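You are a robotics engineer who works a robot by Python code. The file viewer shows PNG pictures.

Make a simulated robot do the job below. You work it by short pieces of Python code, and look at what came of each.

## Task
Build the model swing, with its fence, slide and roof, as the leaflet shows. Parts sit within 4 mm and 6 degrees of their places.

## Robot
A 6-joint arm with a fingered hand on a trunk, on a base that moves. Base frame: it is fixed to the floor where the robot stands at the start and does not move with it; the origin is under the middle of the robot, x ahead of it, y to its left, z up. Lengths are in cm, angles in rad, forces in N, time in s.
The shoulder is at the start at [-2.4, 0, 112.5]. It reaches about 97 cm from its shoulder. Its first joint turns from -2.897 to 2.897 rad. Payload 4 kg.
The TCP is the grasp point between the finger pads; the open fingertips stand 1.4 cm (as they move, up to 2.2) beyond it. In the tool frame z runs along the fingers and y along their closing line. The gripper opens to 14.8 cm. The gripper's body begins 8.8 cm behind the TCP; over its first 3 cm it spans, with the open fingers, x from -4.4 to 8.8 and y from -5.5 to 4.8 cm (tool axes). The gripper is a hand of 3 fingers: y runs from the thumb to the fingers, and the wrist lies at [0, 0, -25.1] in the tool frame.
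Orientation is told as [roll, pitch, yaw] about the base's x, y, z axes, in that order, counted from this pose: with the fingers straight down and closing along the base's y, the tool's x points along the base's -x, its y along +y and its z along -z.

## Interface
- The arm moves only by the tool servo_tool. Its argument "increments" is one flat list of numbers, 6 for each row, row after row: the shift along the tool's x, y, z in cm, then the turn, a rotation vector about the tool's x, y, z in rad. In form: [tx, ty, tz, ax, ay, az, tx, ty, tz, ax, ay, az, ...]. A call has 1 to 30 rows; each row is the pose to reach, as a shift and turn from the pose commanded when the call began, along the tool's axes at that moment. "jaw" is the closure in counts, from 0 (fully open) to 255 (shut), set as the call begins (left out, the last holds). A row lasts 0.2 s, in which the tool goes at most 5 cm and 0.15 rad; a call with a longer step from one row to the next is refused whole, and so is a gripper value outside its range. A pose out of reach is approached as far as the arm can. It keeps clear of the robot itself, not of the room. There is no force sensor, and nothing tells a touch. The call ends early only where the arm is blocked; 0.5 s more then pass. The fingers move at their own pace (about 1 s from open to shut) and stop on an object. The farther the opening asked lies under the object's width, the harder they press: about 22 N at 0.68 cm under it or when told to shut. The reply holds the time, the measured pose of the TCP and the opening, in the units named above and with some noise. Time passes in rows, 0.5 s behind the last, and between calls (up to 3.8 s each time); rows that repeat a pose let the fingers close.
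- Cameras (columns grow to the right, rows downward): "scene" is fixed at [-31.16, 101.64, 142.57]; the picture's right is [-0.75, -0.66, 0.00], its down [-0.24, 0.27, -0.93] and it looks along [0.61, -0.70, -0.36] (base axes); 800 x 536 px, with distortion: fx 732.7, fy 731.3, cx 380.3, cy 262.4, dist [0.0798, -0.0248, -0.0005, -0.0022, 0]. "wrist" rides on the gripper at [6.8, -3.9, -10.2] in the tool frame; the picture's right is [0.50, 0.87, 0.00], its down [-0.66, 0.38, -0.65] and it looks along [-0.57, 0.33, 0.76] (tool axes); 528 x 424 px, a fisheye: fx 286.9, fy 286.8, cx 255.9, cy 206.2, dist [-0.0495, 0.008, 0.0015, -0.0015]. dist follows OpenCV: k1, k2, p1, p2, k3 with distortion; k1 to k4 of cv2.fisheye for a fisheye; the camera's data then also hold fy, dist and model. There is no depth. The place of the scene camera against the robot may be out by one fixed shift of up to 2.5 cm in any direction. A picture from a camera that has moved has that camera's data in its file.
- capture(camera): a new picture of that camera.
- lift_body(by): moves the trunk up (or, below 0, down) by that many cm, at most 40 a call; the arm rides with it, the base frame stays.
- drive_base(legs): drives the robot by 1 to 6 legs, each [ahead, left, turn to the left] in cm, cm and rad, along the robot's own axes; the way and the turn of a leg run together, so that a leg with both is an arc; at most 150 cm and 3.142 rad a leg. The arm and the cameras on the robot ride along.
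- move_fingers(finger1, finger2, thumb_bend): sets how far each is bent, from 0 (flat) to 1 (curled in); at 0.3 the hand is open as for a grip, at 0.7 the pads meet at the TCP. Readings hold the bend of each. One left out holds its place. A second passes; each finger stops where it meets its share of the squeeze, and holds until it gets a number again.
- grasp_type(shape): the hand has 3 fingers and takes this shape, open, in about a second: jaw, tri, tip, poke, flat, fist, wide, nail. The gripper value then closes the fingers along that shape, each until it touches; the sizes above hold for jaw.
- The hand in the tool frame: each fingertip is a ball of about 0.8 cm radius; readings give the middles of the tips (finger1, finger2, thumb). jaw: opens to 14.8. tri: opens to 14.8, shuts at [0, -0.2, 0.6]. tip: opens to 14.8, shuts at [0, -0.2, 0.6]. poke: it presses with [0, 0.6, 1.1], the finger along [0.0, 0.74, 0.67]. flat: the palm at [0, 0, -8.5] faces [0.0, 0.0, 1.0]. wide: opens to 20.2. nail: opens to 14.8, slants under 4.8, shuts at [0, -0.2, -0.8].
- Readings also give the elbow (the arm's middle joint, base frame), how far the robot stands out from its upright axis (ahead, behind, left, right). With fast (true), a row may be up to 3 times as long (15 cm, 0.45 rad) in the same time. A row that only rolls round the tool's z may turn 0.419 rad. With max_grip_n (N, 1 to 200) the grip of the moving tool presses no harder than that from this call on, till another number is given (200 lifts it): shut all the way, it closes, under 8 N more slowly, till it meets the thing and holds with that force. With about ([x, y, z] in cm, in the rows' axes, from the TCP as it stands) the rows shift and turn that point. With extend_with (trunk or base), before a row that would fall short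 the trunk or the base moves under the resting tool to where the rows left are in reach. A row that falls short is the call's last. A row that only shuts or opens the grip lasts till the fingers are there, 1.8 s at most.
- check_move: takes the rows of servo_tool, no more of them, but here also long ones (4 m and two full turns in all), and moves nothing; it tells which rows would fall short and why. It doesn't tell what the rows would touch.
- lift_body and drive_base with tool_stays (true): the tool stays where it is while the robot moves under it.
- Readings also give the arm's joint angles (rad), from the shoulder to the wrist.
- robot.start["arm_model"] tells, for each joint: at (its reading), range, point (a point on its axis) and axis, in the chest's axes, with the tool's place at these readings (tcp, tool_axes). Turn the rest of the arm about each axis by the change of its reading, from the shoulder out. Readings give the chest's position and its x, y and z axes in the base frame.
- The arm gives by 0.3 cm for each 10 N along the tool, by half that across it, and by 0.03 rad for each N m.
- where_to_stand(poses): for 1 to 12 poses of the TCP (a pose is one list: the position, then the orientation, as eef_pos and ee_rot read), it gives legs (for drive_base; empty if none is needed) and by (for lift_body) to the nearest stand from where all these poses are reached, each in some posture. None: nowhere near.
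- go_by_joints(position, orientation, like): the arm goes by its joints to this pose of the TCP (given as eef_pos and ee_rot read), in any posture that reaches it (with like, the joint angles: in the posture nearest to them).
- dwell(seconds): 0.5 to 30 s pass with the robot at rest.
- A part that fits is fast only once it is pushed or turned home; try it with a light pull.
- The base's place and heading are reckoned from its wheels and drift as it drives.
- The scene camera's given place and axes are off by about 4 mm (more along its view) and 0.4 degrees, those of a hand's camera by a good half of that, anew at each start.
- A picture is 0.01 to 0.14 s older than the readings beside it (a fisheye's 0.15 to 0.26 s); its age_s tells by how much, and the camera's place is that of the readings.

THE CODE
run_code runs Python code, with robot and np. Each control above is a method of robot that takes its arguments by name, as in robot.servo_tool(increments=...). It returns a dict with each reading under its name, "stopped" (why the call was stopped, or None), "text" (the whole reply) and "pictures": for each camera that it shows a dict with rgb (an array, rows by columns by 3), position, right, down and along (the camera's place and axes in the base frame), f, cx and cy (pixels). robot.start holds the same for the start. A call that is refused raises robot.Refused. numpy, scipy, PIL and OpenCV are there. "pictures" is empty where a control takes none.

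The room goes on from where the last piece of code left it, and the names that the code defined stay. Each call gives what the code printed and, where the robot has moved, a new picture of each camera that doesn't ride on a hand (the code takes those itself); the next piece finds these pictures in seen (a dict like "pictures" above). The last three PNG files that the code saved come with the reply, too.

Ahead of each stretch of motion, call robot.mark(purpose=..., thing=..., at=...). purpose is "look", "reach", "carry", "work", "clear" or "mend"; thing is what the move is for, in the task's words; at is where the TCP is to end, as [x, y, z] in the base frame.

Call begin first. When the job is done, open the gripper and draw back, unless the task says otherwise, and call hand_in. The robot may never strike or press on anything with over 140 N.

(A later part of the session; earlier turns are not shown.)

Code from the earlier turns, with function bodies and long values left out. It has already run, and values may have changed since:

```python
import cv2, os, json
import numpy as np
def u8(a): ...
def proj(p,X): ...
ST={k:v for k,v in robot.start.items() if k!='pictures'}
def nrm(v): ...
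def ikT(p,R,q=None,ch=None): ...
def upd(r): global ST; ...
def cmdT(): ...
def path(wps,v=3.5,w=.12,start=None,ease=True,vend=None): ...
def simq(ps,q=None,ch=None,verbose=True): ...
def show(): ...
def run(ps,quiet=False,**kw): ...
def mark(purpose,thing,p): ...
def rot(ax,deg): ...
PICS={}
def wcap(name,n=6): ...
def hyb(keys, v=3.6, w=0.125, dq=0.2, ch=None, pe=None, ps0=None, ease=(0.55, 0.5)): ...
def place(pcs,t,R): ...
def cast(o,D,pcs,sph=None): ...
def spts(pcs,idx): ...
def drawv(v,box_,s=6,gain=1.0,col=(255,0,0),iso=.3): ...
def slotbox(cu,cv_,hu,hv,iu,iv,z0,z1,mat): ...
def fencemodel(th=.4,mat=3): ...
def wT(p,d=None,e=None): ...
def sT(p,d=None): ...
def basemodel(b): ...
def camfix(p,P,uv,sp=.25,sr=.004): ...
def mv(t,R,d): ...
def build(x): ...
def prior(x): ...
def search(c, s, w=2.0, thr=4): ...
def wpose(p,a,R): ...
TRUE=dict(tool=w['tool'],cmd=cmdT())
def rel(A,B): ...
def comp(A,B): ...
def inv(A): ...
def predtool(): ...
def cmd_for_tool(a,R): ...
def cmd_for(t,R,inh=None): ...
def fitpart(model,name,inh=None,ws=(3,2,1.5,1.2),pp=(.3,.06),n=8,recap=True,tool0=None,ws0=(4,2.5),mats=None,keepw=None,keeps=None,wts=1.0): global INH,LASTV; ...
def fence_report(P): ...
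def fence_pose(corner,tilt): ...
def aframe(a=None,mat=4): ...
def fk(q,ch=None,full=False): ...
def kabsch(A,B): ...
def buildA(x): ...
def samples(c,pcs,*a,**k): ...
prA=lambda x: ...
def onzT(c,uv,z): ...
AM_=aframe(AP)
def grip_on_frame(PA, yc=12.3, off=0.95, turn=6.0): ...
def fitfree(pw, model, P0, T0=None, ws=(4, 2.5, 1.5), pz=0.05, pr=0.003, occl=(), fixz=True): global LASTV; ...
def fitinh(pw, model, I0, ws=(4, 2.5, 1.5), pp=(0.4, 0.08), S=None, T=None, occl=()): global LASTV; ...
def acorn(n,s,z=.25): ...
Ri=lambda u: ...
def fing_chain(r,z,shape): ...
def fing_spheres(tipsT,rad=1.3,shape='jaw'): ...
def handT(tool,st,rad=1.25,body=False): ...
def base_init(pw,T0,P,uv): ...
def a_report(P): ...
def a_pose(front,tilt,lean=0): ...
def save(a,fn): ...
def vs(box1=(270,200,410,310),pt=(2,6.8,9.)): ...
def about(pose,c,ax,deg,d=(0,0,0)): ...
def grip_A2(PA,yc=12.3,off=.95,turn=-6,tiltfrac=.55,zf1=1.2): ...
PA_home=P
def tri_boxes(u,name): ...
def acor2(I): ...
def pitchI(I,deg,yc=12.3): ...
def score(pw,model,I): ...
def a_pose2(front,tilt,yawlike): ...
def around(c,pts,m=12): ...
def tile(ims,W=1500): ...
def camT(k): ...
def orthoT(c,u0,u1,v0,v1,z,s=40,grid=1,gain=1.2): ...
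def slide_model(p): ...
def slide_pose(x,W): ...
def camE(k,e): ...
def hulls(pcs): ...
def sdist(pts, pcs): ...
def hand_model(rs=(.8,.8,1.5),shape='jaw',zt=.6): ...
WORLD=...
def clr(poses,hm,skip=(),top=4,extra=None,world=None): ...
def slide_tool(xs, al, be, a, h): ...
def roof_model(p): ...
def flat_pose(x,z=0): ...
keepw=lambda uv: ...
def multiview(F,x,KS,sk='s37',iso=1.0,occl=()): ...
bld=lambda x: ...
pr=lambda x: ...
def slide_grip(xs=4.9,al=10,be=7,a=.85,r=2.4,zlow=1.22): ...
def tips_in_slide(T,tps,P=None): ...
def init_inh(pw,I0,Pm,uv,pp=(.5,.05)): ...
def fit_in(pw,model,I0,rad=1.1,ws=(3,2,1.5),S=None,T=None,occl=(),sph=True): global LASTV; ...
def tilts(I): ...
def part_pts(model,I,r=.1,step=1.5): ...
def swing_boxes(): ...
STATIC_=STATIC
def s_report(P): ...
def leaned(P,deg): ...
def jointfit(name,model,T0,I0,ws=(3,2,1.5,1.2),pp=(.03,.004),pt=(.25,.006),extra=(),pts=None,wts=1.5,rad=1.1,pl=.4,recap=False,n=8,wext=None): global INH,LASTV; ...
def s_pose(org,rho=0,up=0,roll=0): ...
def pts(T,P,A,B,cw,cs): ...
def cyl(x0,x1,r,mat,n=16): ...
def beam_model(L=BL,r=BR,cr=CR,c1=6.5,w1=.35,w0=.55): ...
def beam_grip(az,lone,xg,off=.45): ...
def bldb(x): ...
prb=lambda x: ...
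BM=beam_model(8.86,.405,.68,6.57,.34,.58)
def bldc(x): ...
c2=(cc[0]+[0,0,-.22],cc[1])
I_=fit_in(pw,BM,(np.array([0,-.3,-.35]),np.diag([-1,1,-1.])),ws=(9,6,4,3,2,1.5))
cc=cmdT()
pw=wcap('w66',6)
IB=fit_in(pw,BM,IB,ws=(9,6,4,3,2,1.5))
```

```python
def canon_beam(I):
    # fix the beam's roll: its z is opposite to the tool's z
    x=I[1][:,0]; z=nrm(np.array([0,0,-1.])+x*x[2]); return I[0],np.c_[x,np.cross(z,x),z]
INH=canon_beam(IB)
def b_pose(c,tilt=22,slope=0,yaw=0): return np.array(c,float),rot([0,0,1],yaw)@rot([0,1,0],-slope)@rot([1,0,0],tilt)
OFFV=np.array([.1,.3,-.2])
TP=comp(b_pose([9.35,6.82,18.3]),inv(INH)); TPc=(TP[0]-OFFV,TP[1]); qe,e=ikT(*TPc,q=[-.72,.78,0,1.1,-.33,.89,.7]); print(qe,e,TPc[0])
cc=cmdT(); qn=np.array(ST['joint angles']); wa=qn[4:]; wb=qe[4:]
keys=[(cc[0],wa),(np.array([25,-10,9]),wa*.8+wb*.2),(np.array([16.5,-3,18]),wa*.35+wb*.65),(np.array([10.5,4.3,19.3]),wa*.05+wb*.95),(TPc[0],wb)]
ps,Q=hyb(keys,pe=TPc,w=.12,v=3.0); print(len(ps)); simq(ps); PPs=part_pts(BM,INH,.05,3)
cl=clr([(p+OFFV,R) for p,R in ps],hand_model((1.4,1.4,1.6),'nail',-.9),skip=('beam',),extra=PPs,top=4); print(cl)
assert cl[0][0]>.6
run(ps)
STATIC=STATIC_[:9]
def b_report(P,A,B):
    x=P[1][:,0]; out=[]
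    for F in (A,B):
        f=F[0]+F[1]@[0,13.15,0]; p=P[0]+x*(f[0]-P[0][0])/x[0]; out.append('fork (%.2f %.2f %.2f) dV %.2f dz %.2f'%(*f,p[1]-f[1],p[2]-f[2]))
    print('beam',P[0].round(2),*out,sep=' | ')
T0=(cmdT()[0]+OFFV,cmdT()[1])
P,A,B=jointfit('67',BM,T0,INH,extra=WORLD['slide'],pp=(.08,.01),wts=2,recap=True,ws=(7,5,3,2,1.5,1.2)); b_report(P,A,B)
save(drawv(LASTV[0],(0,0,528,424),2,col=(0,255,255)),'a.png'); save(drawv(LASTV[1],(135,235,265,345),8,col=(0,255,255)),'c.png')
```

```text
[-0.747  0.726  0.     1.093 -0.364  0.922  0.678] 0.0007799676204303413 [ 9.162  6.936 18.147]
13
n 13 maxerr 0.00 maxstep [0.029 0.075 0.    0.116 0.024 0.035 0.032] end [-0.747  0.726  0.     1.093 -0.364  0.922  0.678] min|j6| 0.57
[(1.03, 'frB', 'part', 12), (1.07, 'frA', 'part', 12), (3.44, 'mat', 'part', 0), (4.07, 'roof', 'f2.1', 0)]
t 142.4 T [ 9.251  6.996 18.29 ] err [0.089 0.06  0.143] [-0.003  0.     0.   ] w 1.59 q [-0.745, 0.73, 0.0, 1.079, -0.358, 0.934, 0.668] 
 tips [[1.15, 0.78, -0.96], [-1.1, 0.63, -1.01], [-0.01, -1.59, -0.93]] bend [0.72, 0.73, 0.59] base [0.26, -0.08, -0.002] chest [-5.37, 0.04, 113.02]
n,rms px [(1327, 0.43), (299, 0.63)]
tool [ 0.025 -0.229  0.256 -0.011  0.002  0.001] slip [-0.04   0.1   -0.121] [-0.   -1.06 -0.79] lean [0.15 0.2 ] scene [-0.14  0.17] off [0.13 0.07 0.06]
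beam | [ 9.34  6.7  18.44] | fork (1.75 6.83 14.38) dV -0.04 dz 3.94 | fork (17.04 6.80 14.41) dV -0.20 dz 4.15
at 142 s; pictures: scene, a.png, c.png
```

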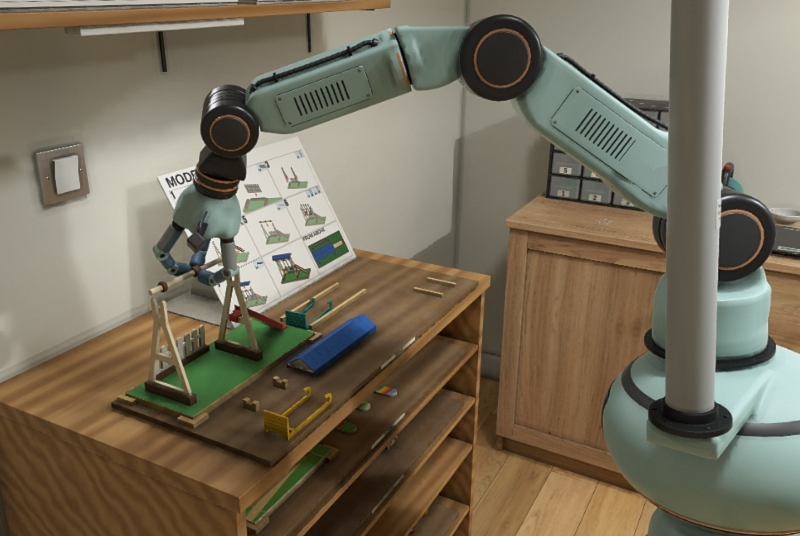

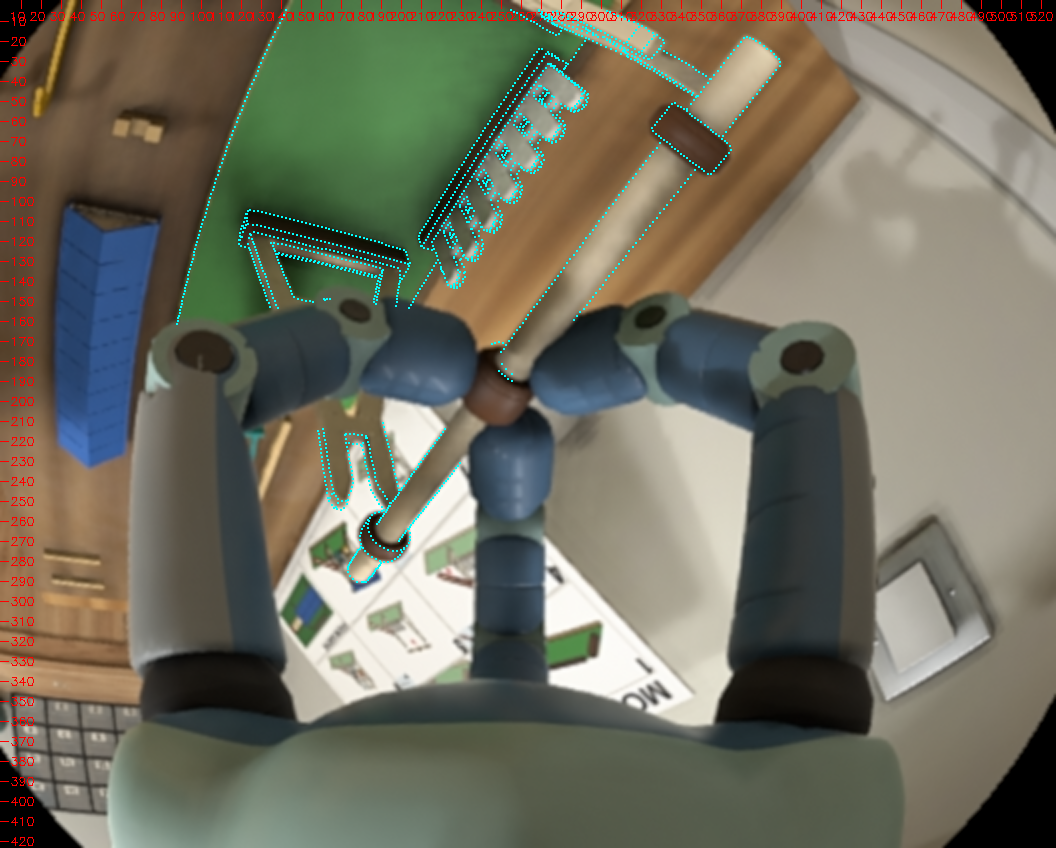

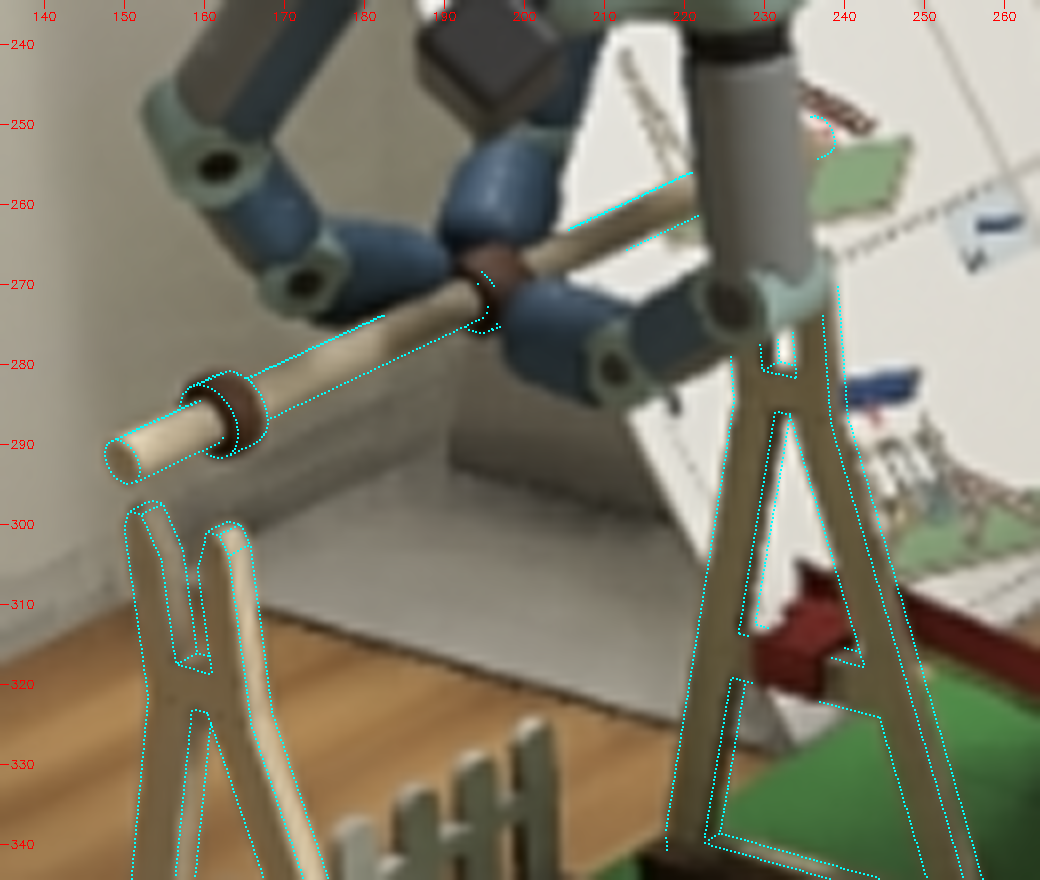

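```python
INH=canon_beam(INH)
run(path([cmd_for(*b_pose([9.32,6.82,17.5],slope=.7,yaw=-.1)),cmd_for(*b_pose([9.3,6.82,16.3],slope=.7,yaw=-.1))],v=.8))
P,A,B=jointfit('68',BM,predtool(),INH,extra=WORLD['slide'],pp=(.06,.01),wts=2,recap=True,ws=(5,3,2,1.5,1.2)); b_report(P,A,B)
def bv():
    save(drawv(LASTV[0],(130,0,430,310),3,col=(0,255,255)),'a.png'); save(drawv(LASTV[1],(135,245,265,345),8,col=(0,255,255)),'c.png')
bv()
```

```text
t 143.7 T [ 9.143  7.069 16.08 ] err [0.022 0.006 0.069] [ 0.     0.002 -0.001] w 1.58 q [-0.744, 0.738, 0.0, 1.131, -0.375, 0.86, 0.689] 
 tips [[1.2, 0.66, -0.98], [-1.09, 0.66, -0.9], [-0.01, -1.59, -0.93]] bend [0.72, 0.73, 0.58] base [0.26, -0.08, -0.002] chest [-5.39, 0.03, 113.02]
n,rms px [(1411, 0.44), (270, 0.67)]
tool [-0.164  0.066 -0.057  0.007  0.003  0.003] slip [ 0.055 -0.063  0.039] [-0.02  1.32 -0.41] lean [0.11 0.38] scene [-0.14  0.3 ] off [-0.04  0.14 -0.  ]
beam | [ 9.19  6.82 16.28] | fork (1.74 6.83 14.38) dV 0.03 dz 2.01 | fork (17.08 6.80 14.41) dV -0.02 dz 1.76
at 144 s; pictures: scene, a.png, c.png
```

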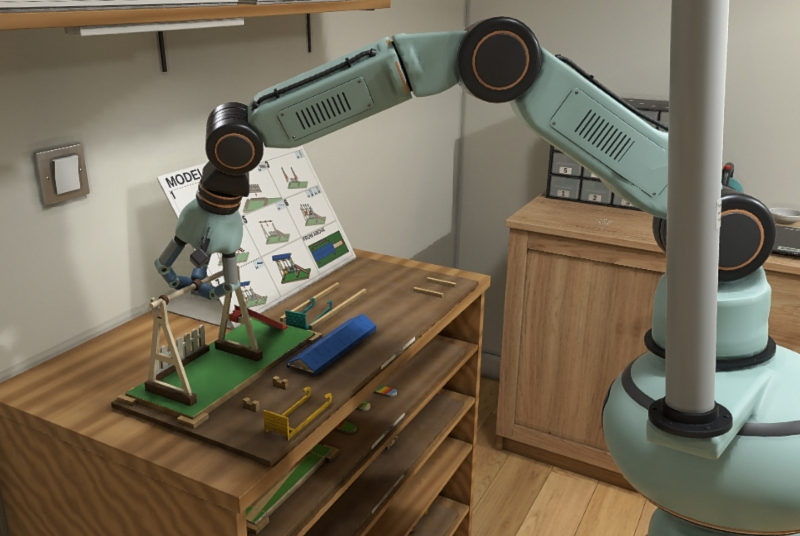

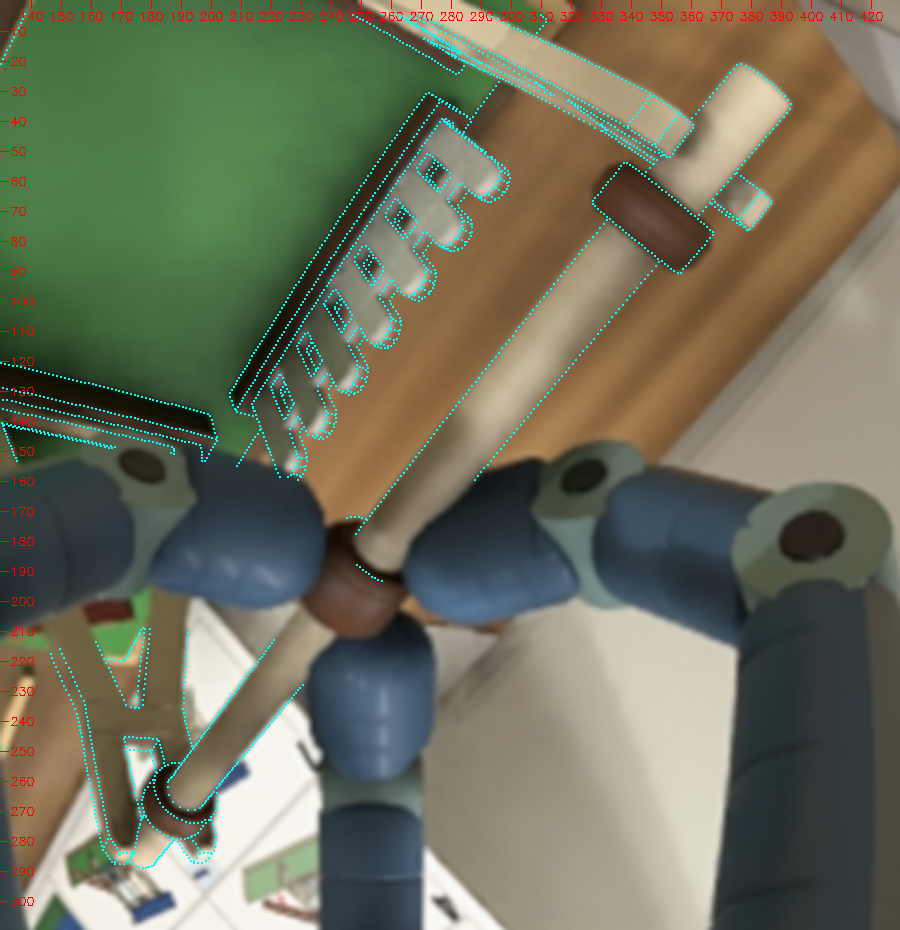

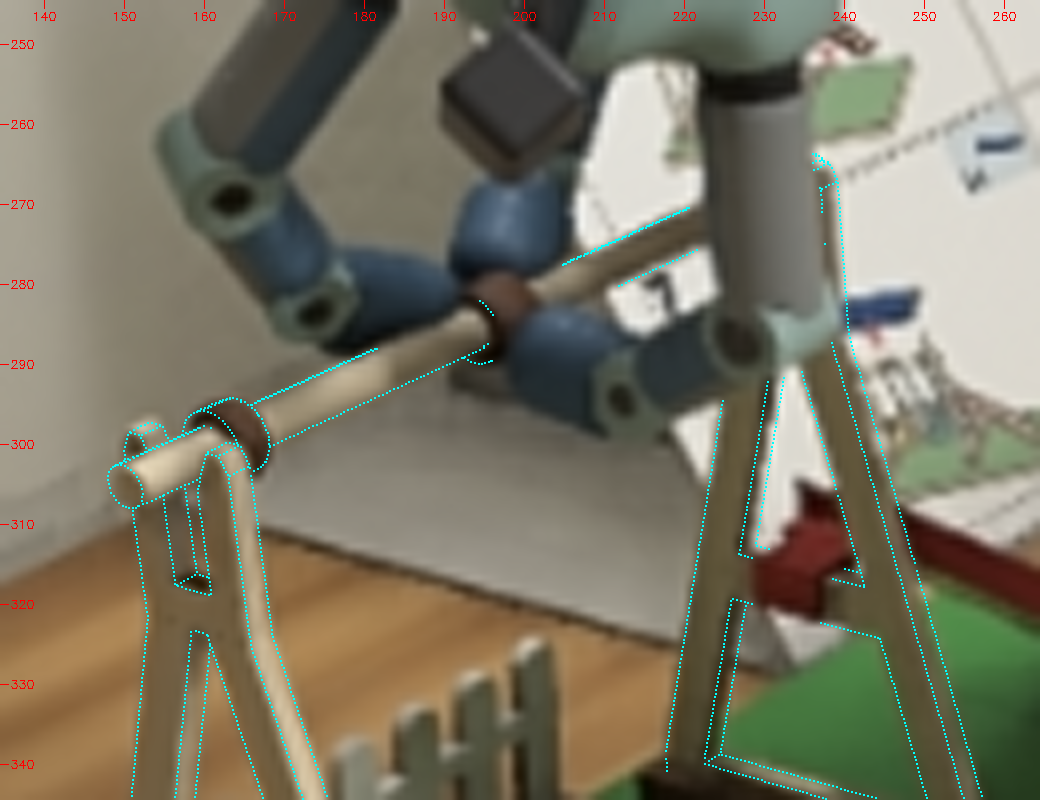

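```python
Tn=TRUE['tool']; c=P[0].copy()
seq=[about(Tn,c,[0,1,0],-a,(du,0,dz)) for a,du,dz in [(.3,.02,-.35),(.7,.04,-.85),(1.1,.06,-1.35),(1.3,.08,-1.72)]]
run([cmd_for_tool(*t) for t in seq])
P,A,B=jointfit('69',BM,predtool(),INH,extra=WORLD['slide'],pp=(.1,.015),wts=2,recap=True,ws=(5,3,2,1.5,1.2)); b_report(P,A,B); bv()
```

```text
t 144.8 T [ 9.194  7.069 14.3  ] err [-0.014  0.006  0.011] [-0.001  0.006 -0.   ] w 1.55 q [-0.745, 0.764, 0.0, 1.136, -0.405, 0.841, 0.712] 
 tips [[1.16, 0.76, -0.88], [-1.05, 0.64, -0.95], [-0.01, -1.59, -0.93]] bend [0.72, 0.73, 0.59] base [0.26, -0.08, -0.002] chest [-5.39, 0.02, 113.02]
n,rms px [(1427, 0.44), (251, 0.91)]
tool [-0.005  0.042  0.048  0.     0.006  0.   ] slip [-0.007  0.011  0.005] [ 0.09 -0.93  0.77] lean [0.06 0.41] scene [-0.01  1.1 ] off [-0.04  0.18  0.05]
beam | [ 9.26  6.88 14.61] | fork (1.73 6.83 14.38) dV -0.02 dz 0.09 | fork (17.09 6.80 14.41) dV 0.13 dz 0.35
at 145 s; pictures: scene, a.png, c.png
```

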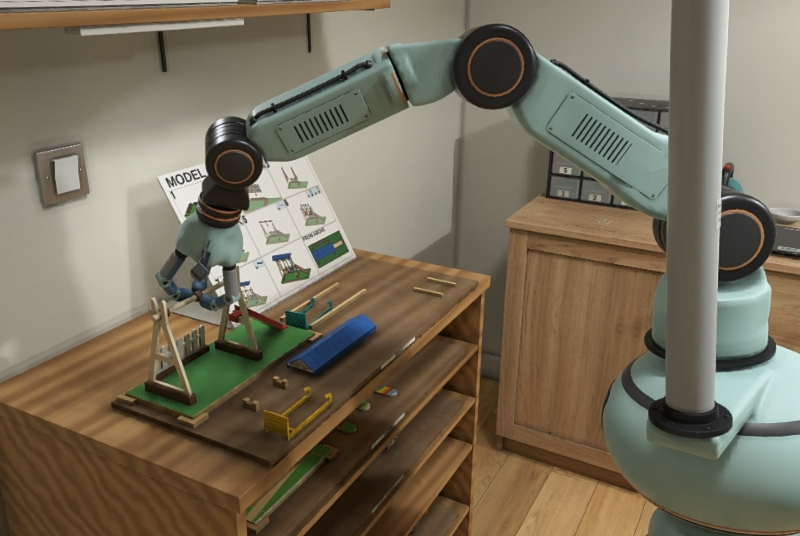

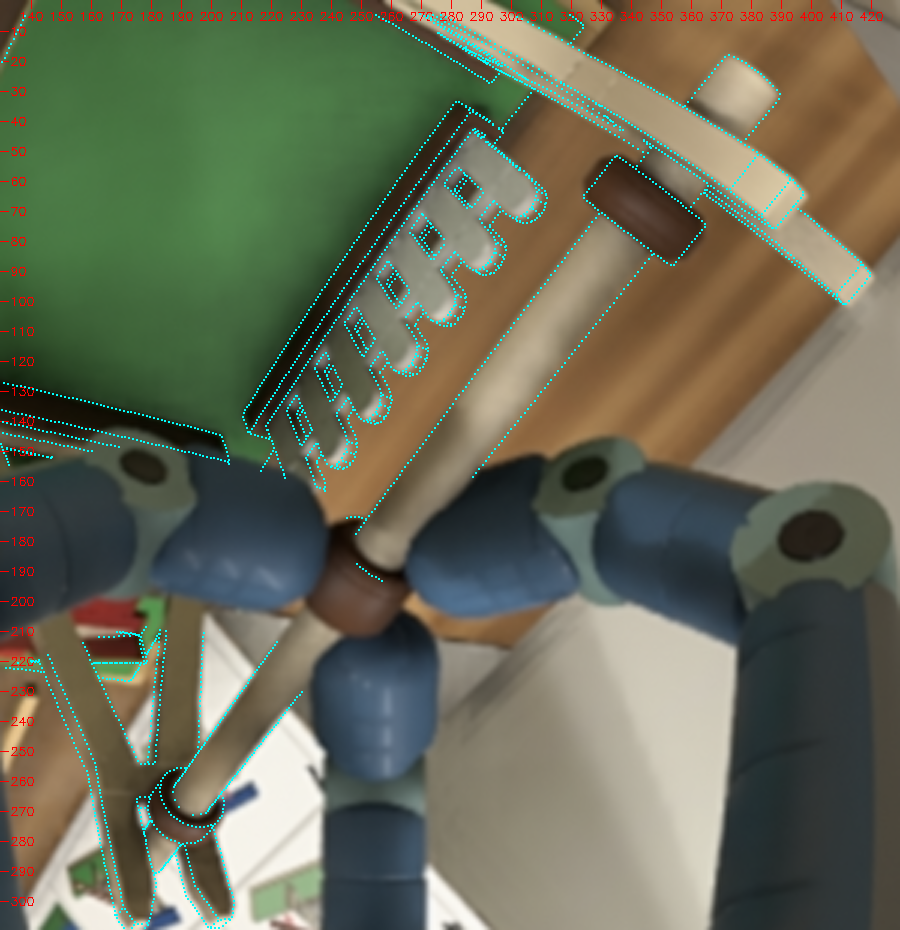

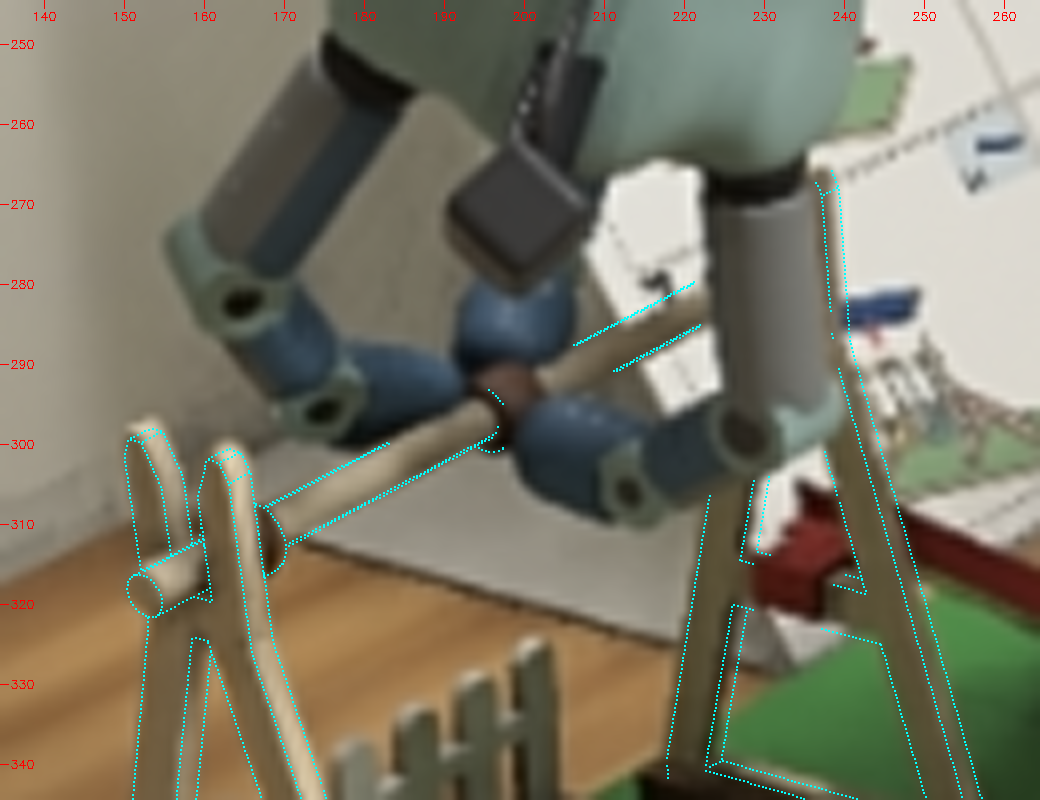

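```python
Tn=TRUE['tool']; cA=np.array([1.75,6.83,14.38])
seq=[(Tn[0]+[0,-.02,-.1],Tn[1]),(Tn[0]+[.13,-.03,-.1],Tn[1]),(Tn[0]+[.26,-.03,-.1],Tn[1])]; seq.append(about(seq[-1],cA,[0,1,0],.9))
run([cmd_for_tool(*t) for t in seq])
PA_home=leaned(PA_home,.5)
P,A,B=jointfit('70',BM,predtool(),INH,extra=WORLD['slide'],pp=(.1,.015),wts=2,recap=True,ws=(6,4,3,2,1.5,1.2),pl=1); b_report(P,A,B); bv(); a_report(A); a_report(B)
```

```text
t 145.9 T [ 9.545  7.038 14.25 ] err [0.081 0.005 0.182] [ 0.     0.004 -0.003] w 1.55 q [-0.738, 0.75, 0.0, 1.162, -0.396, 0.819, 0.709] 
 tips [[1.16, 0.76, -0.88], [-1.05, 0.64, -0.95], [-0.01, -1.59, -0.93]] bend [0.72, 0.73, 0.59] base [0.26, -0.08, -0.002] chest [-5.39, 0.01, 113.02]
n,rms px [(1467, 0.45), (234, 0.67)]
tool [ 0.033 -0.043 -0.017 -0.004 -0.012 -0.   ] slip [-0.023  0.043  0.015] [-0.04  1.21  0.11] lean [1.   1.27] scene [0.19 0.27] off [-0.01  0.14  0.03]
beam | [ 9.53  6.85 14.39] | fork (2.04 6.83 14.38) dV -0.06 dz 0.05 | fork (17.27 6.80 14.41) dV 0.12 dz -0.06
front [1.994 2.763 1.251] back [ 1.964 10.763  1.207] lean(+U) 0.28 tilt(+V) 0.31
front [17.037  2.755  1.276] back [17.013 10.755  1.25 ] lean(+U) 1.08 tilt(+V) 0.19
at 146 s; pictures: scene, a.png, c.png
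```

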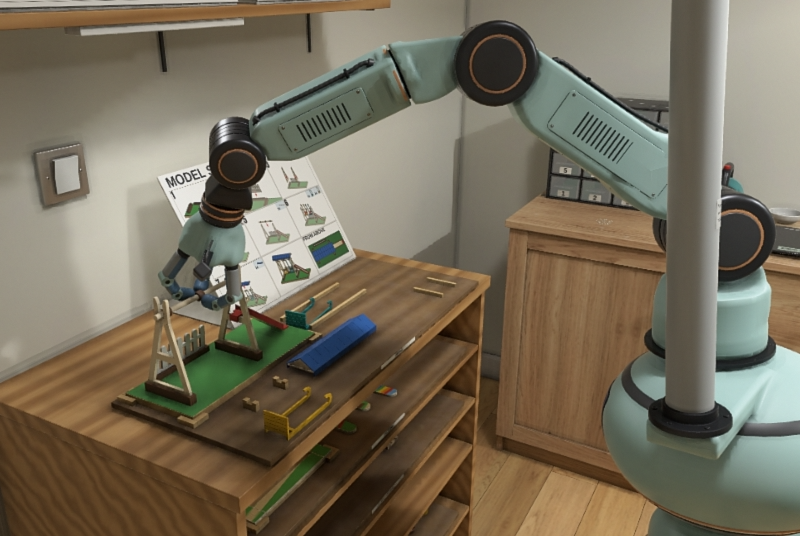

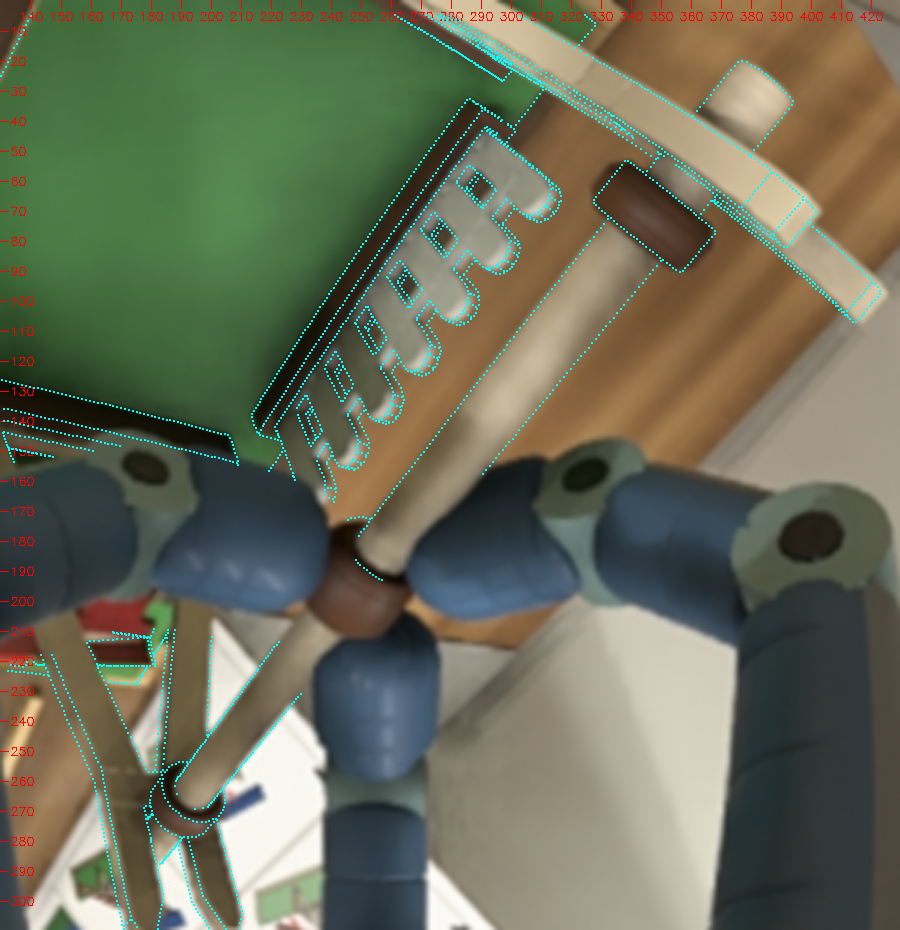

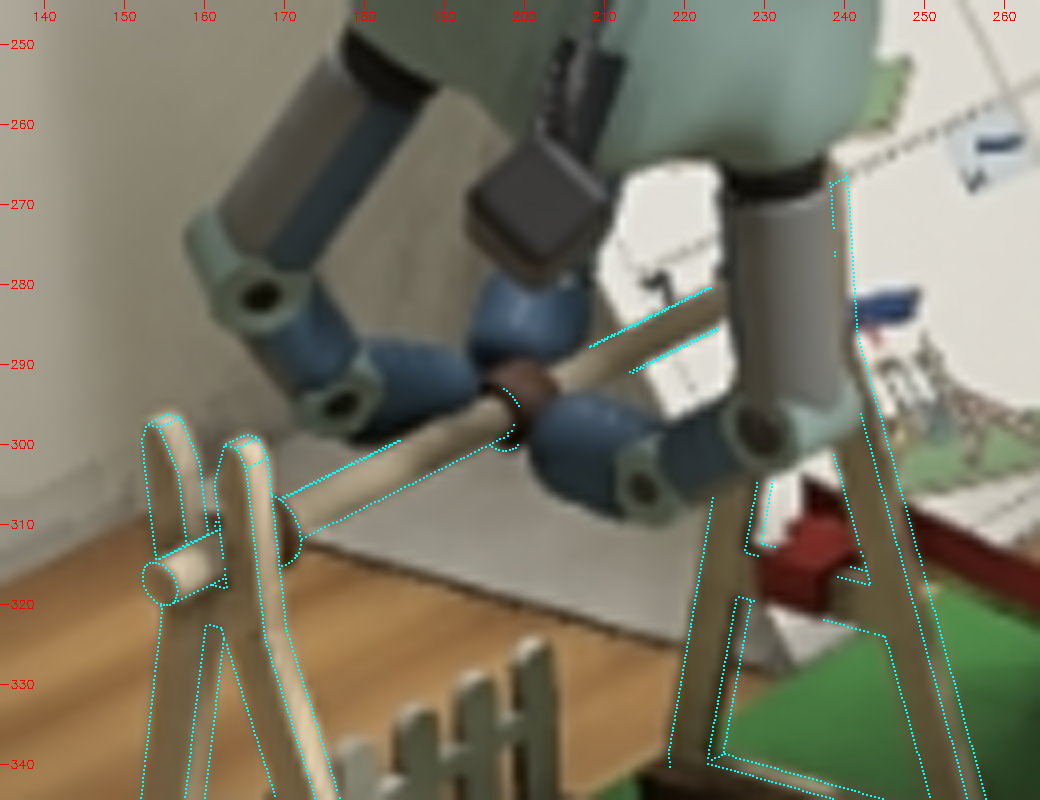

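```python
PA_home,PB_home=A,B; WORLD['frA']=place(AM_,*A); WORLD['frB']=place(AM_,*B); PBm_home=(np.array([9.53,6.82,14.39]),np.eye(3)); WORLD['beam']=place(BM,*PBm_home)
Tn=TRUE['tool']
for r in (2.2,3,4,5,6,7,8.2): print(r,clr(Tn,hand_model((r,r,r)),top=3))
assert min(clr(Tn,hand_model((r,r,r)),skip=('beam',),top=1)[0][0] for r in (2.2,3,4,5,6,7,8.2))>.8
mark('clear','beam',cmdT()[0]); upd(robot.grasp_type(shape='jaw')); show()
P,A,B=jointfit('71',BM,predtool(),rel(predtool(),P),extra=WORLD['slide'],pp=(.1,.015),wts=2,recap=True,ws=(6,4,3,2,1.5,1.2),pl=1); b_report(P,A,B); bv(); a_report(A); a_report(B)
```

```text
2.2 [(0.19, 'beam', 'f1.2', 0), (2.12, 'frA', 'f1.1', 0), (2.87, 'frB', 'f2.1', 0)]
3 [(0.51, 'beam', 'f1.2', 0), (1.86, 'frA', 'f1.1', 0), (2.63, 'frB', 'f2.1', 0)]
4 [(0.91, 'beam', 'f1.2', 0), (1.56, 'frA', 'f1.1', 0), (2.38, 'frB', 'f2.1', 0)]
5 [(1.26, 'frA', 'f1.1', 0), (1.31, 'beam', 'f1.2', 0), (2.13, 'frB', 'f2.1', 0)]
6 [(1.0, 'frA', 'f1.1', 0), (1.57, 'beam', 'f1.2', 0), (1.91, 'frB', 'f2.1', 0)]
7 [(0.83, 'frA', 'f1.1', 0), (1.74, 'frB', 'f2.1', 0), (1.84, 'beam', 'f1.2', 0)]
8.2 [(0.81, 'frA', 'f1.1', 0), (1.69, 'frB', 'f2.1', 0), (2.22, 'beam', 'f1.1', 0)]
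t 146.8 T [ 9.537  6.999 14.12 ] err [ 0.073 -0.034  0.052] [ 0.     0.004 -0.001] w 14.07 q [-0.738, 0.752, 0.0, 1.164, -0.398, 0.817, 0.71] 
 tips [[7.02, 4.04, 0.63], [-6.81, 3.83, 0.7], [0.0, -7.96, 0.75]] bend [0.31, 0.32, 0.32] base [0.26, -0.08, -0.002] chest [-5.39, 0.03, 113.02]
n,rms px [(1808, 0.45), (276, 0.53)]
tool [-0.001 -0.005 -0.134  0.004  0.006 -0.001] slip [0.02  0.038 0.092] [-0.23 -0.51 -0.42] lean [0.01 0.09] scene [0.07 0.12] off [-0.01  0.13 -0.1 ]
beam | [ 9.55  6.88 14.35] | fork (2.05 6.83 14.38) dV 0.04 dz -0.01 | fork (17.29 6.80 14.41) dV 0.09 dz -0.09
front [1.994 2.763 1.251] back [ 1.964 10.763  1.207] lean(+U) 0.29 tilt(+V) 0.31
front [17.036  2.755  1.276] back [17.012 10.755  1.25 ] lean(+U) 1.18 tilt(+V) 0.19
at 147 s; pictures: scene, a.png, c.png
```

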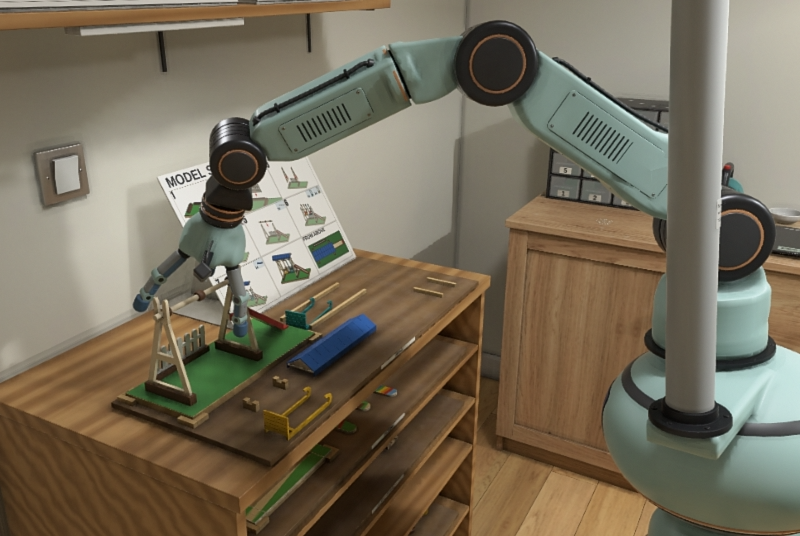

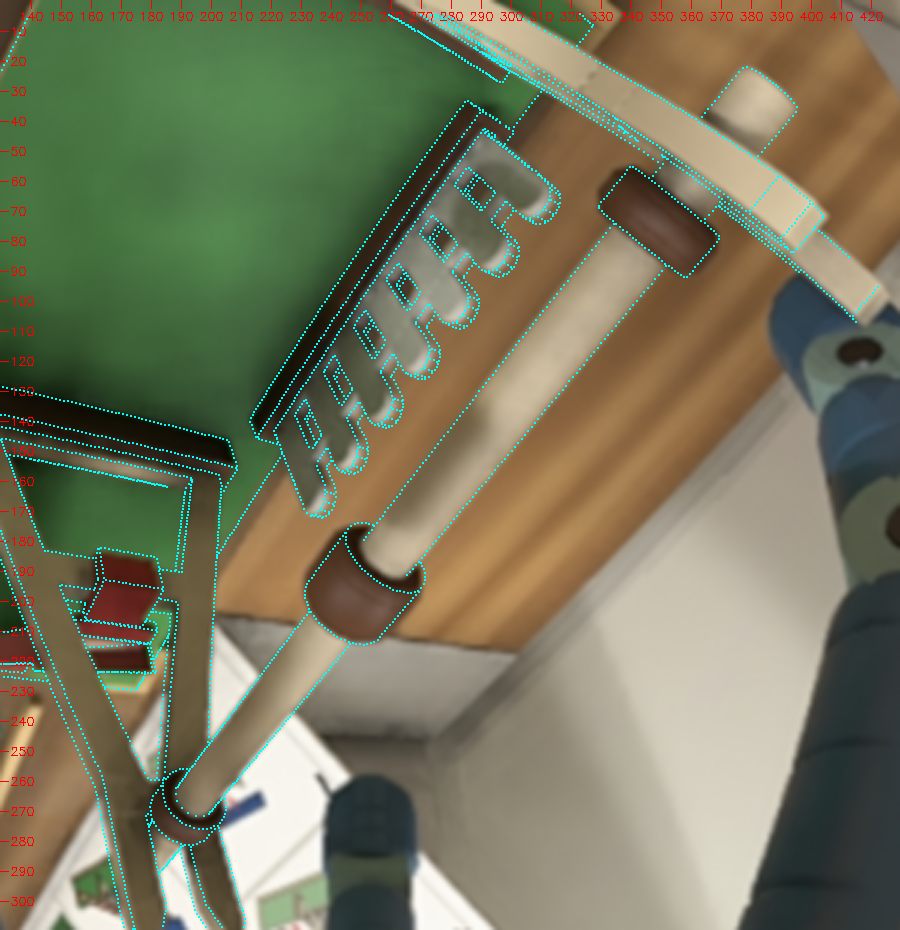

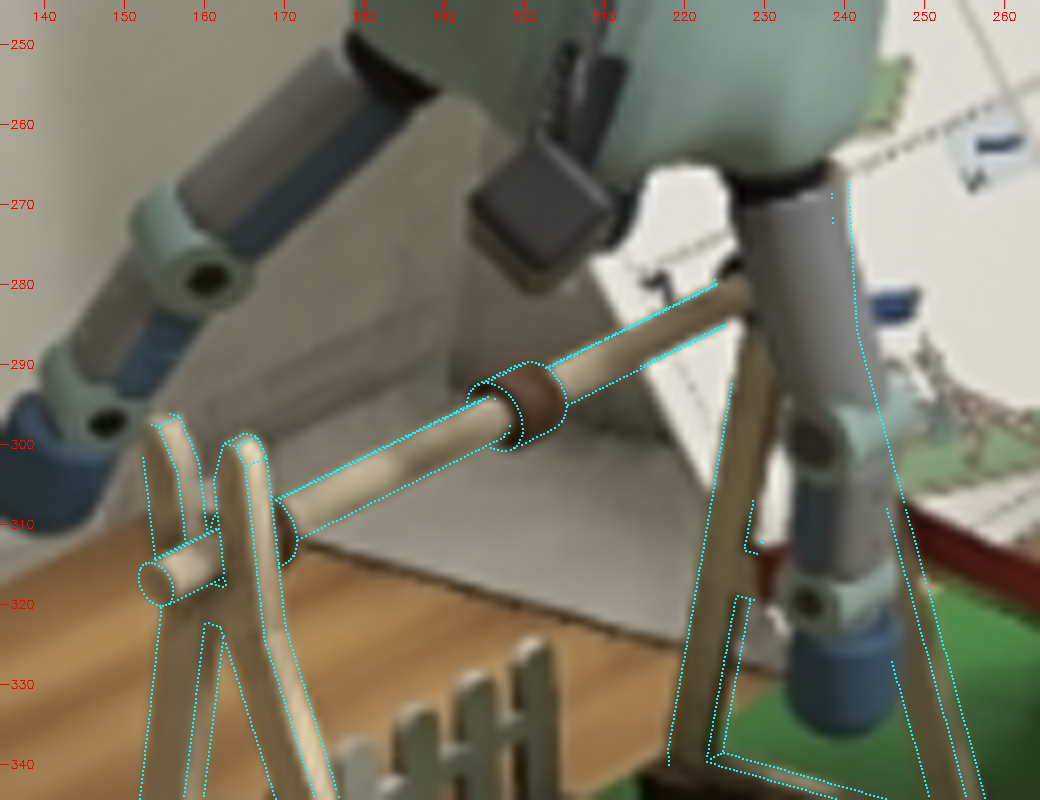

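```python
PA_home,PB_home=A,B; WORLD['frA']=place(AM_,*A); WORLD['frB']=place(AM_,*B); PBm_home=(np.array([9.55,6.83,14.38]),np.eye(3)); WORLD['beam']=place(BM,*PBm_home)
def orthoP(c,o,ex,ez,x0,x1,z0,z1,s=90,gain=1.4):
    xs=np.arange(x0,x1,1/s); zs=np.arange(z1,z0,-1/s); X,Z=np.meshgrid(xs,zs); m=proj(c,o+X[...,None]*ex+Z[...,None]*ez).astype(np.float32)
    a=np.ascontiguousarray(u8(gain*cv2.remap(np.float32(c['rgb']),m[...,0],m[...,1],cv2.INTER_CUBIC)))
    for u in np.arange(np.ceil(x0*2)/2,x1,.5):
        Xp=int(round((u-x0)*s)); cv2.putText(a,'%g'%u,(Xp-8,12),0,.35,(255,0,0),1)
        for v in np.arange(np.ceil(z0*2)/2,z1,.5): cv2.circle(a,(Xp,int(round((z1-v)*s))),1,(255,0,0),-1)
    for v in np.arange(np.ceil(z0*2)/2,z1,.5): cv2.putText(a,'%g'%v,(2,int(round((z1-v)*s))+4),0,.35,(255,0,0),1)
    return a
Rt_=rot([0,0,1],7.3); ot=np.array([30.68,5.4,0]); ims=[]
for k,sg in [('w21',-1),('w21',1),('w1',-1),('w1',1),('w58',-1),('w58',1),('w52',-1),('w52',1),('w25',-1)]:
    ims.append(orthoP(camT(k),ot+Rt_@[0,sg*1.87,0],Rt_[:,0],np.array([0,0,1.]),7.5,11.5,-.5,2.5,120))
save(tile(ims),'a.png')
ims=[]
for k,sg in [('w47',1),('w47',-1),('w0',1),('w0',-1)]:
    ims.append(orthoP(camT(k),np.array([2.85,-11.6+sg*1.87,0]),np.array([1.,0,0]),np.array([0,0,1.]),7.5,11.5,-.5,2.5,120))
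ims.append(orthoP(sT(PICS['s71']),np.array([2.85,-11.6-1.87,0]),np.array([1.,0,0]),np.array([0,0,1.]),-1,11.5,-.5,4,110))
save(tile(ims),'b.png')
```

```text
at 147 s; pictures: a.png, b.png
```

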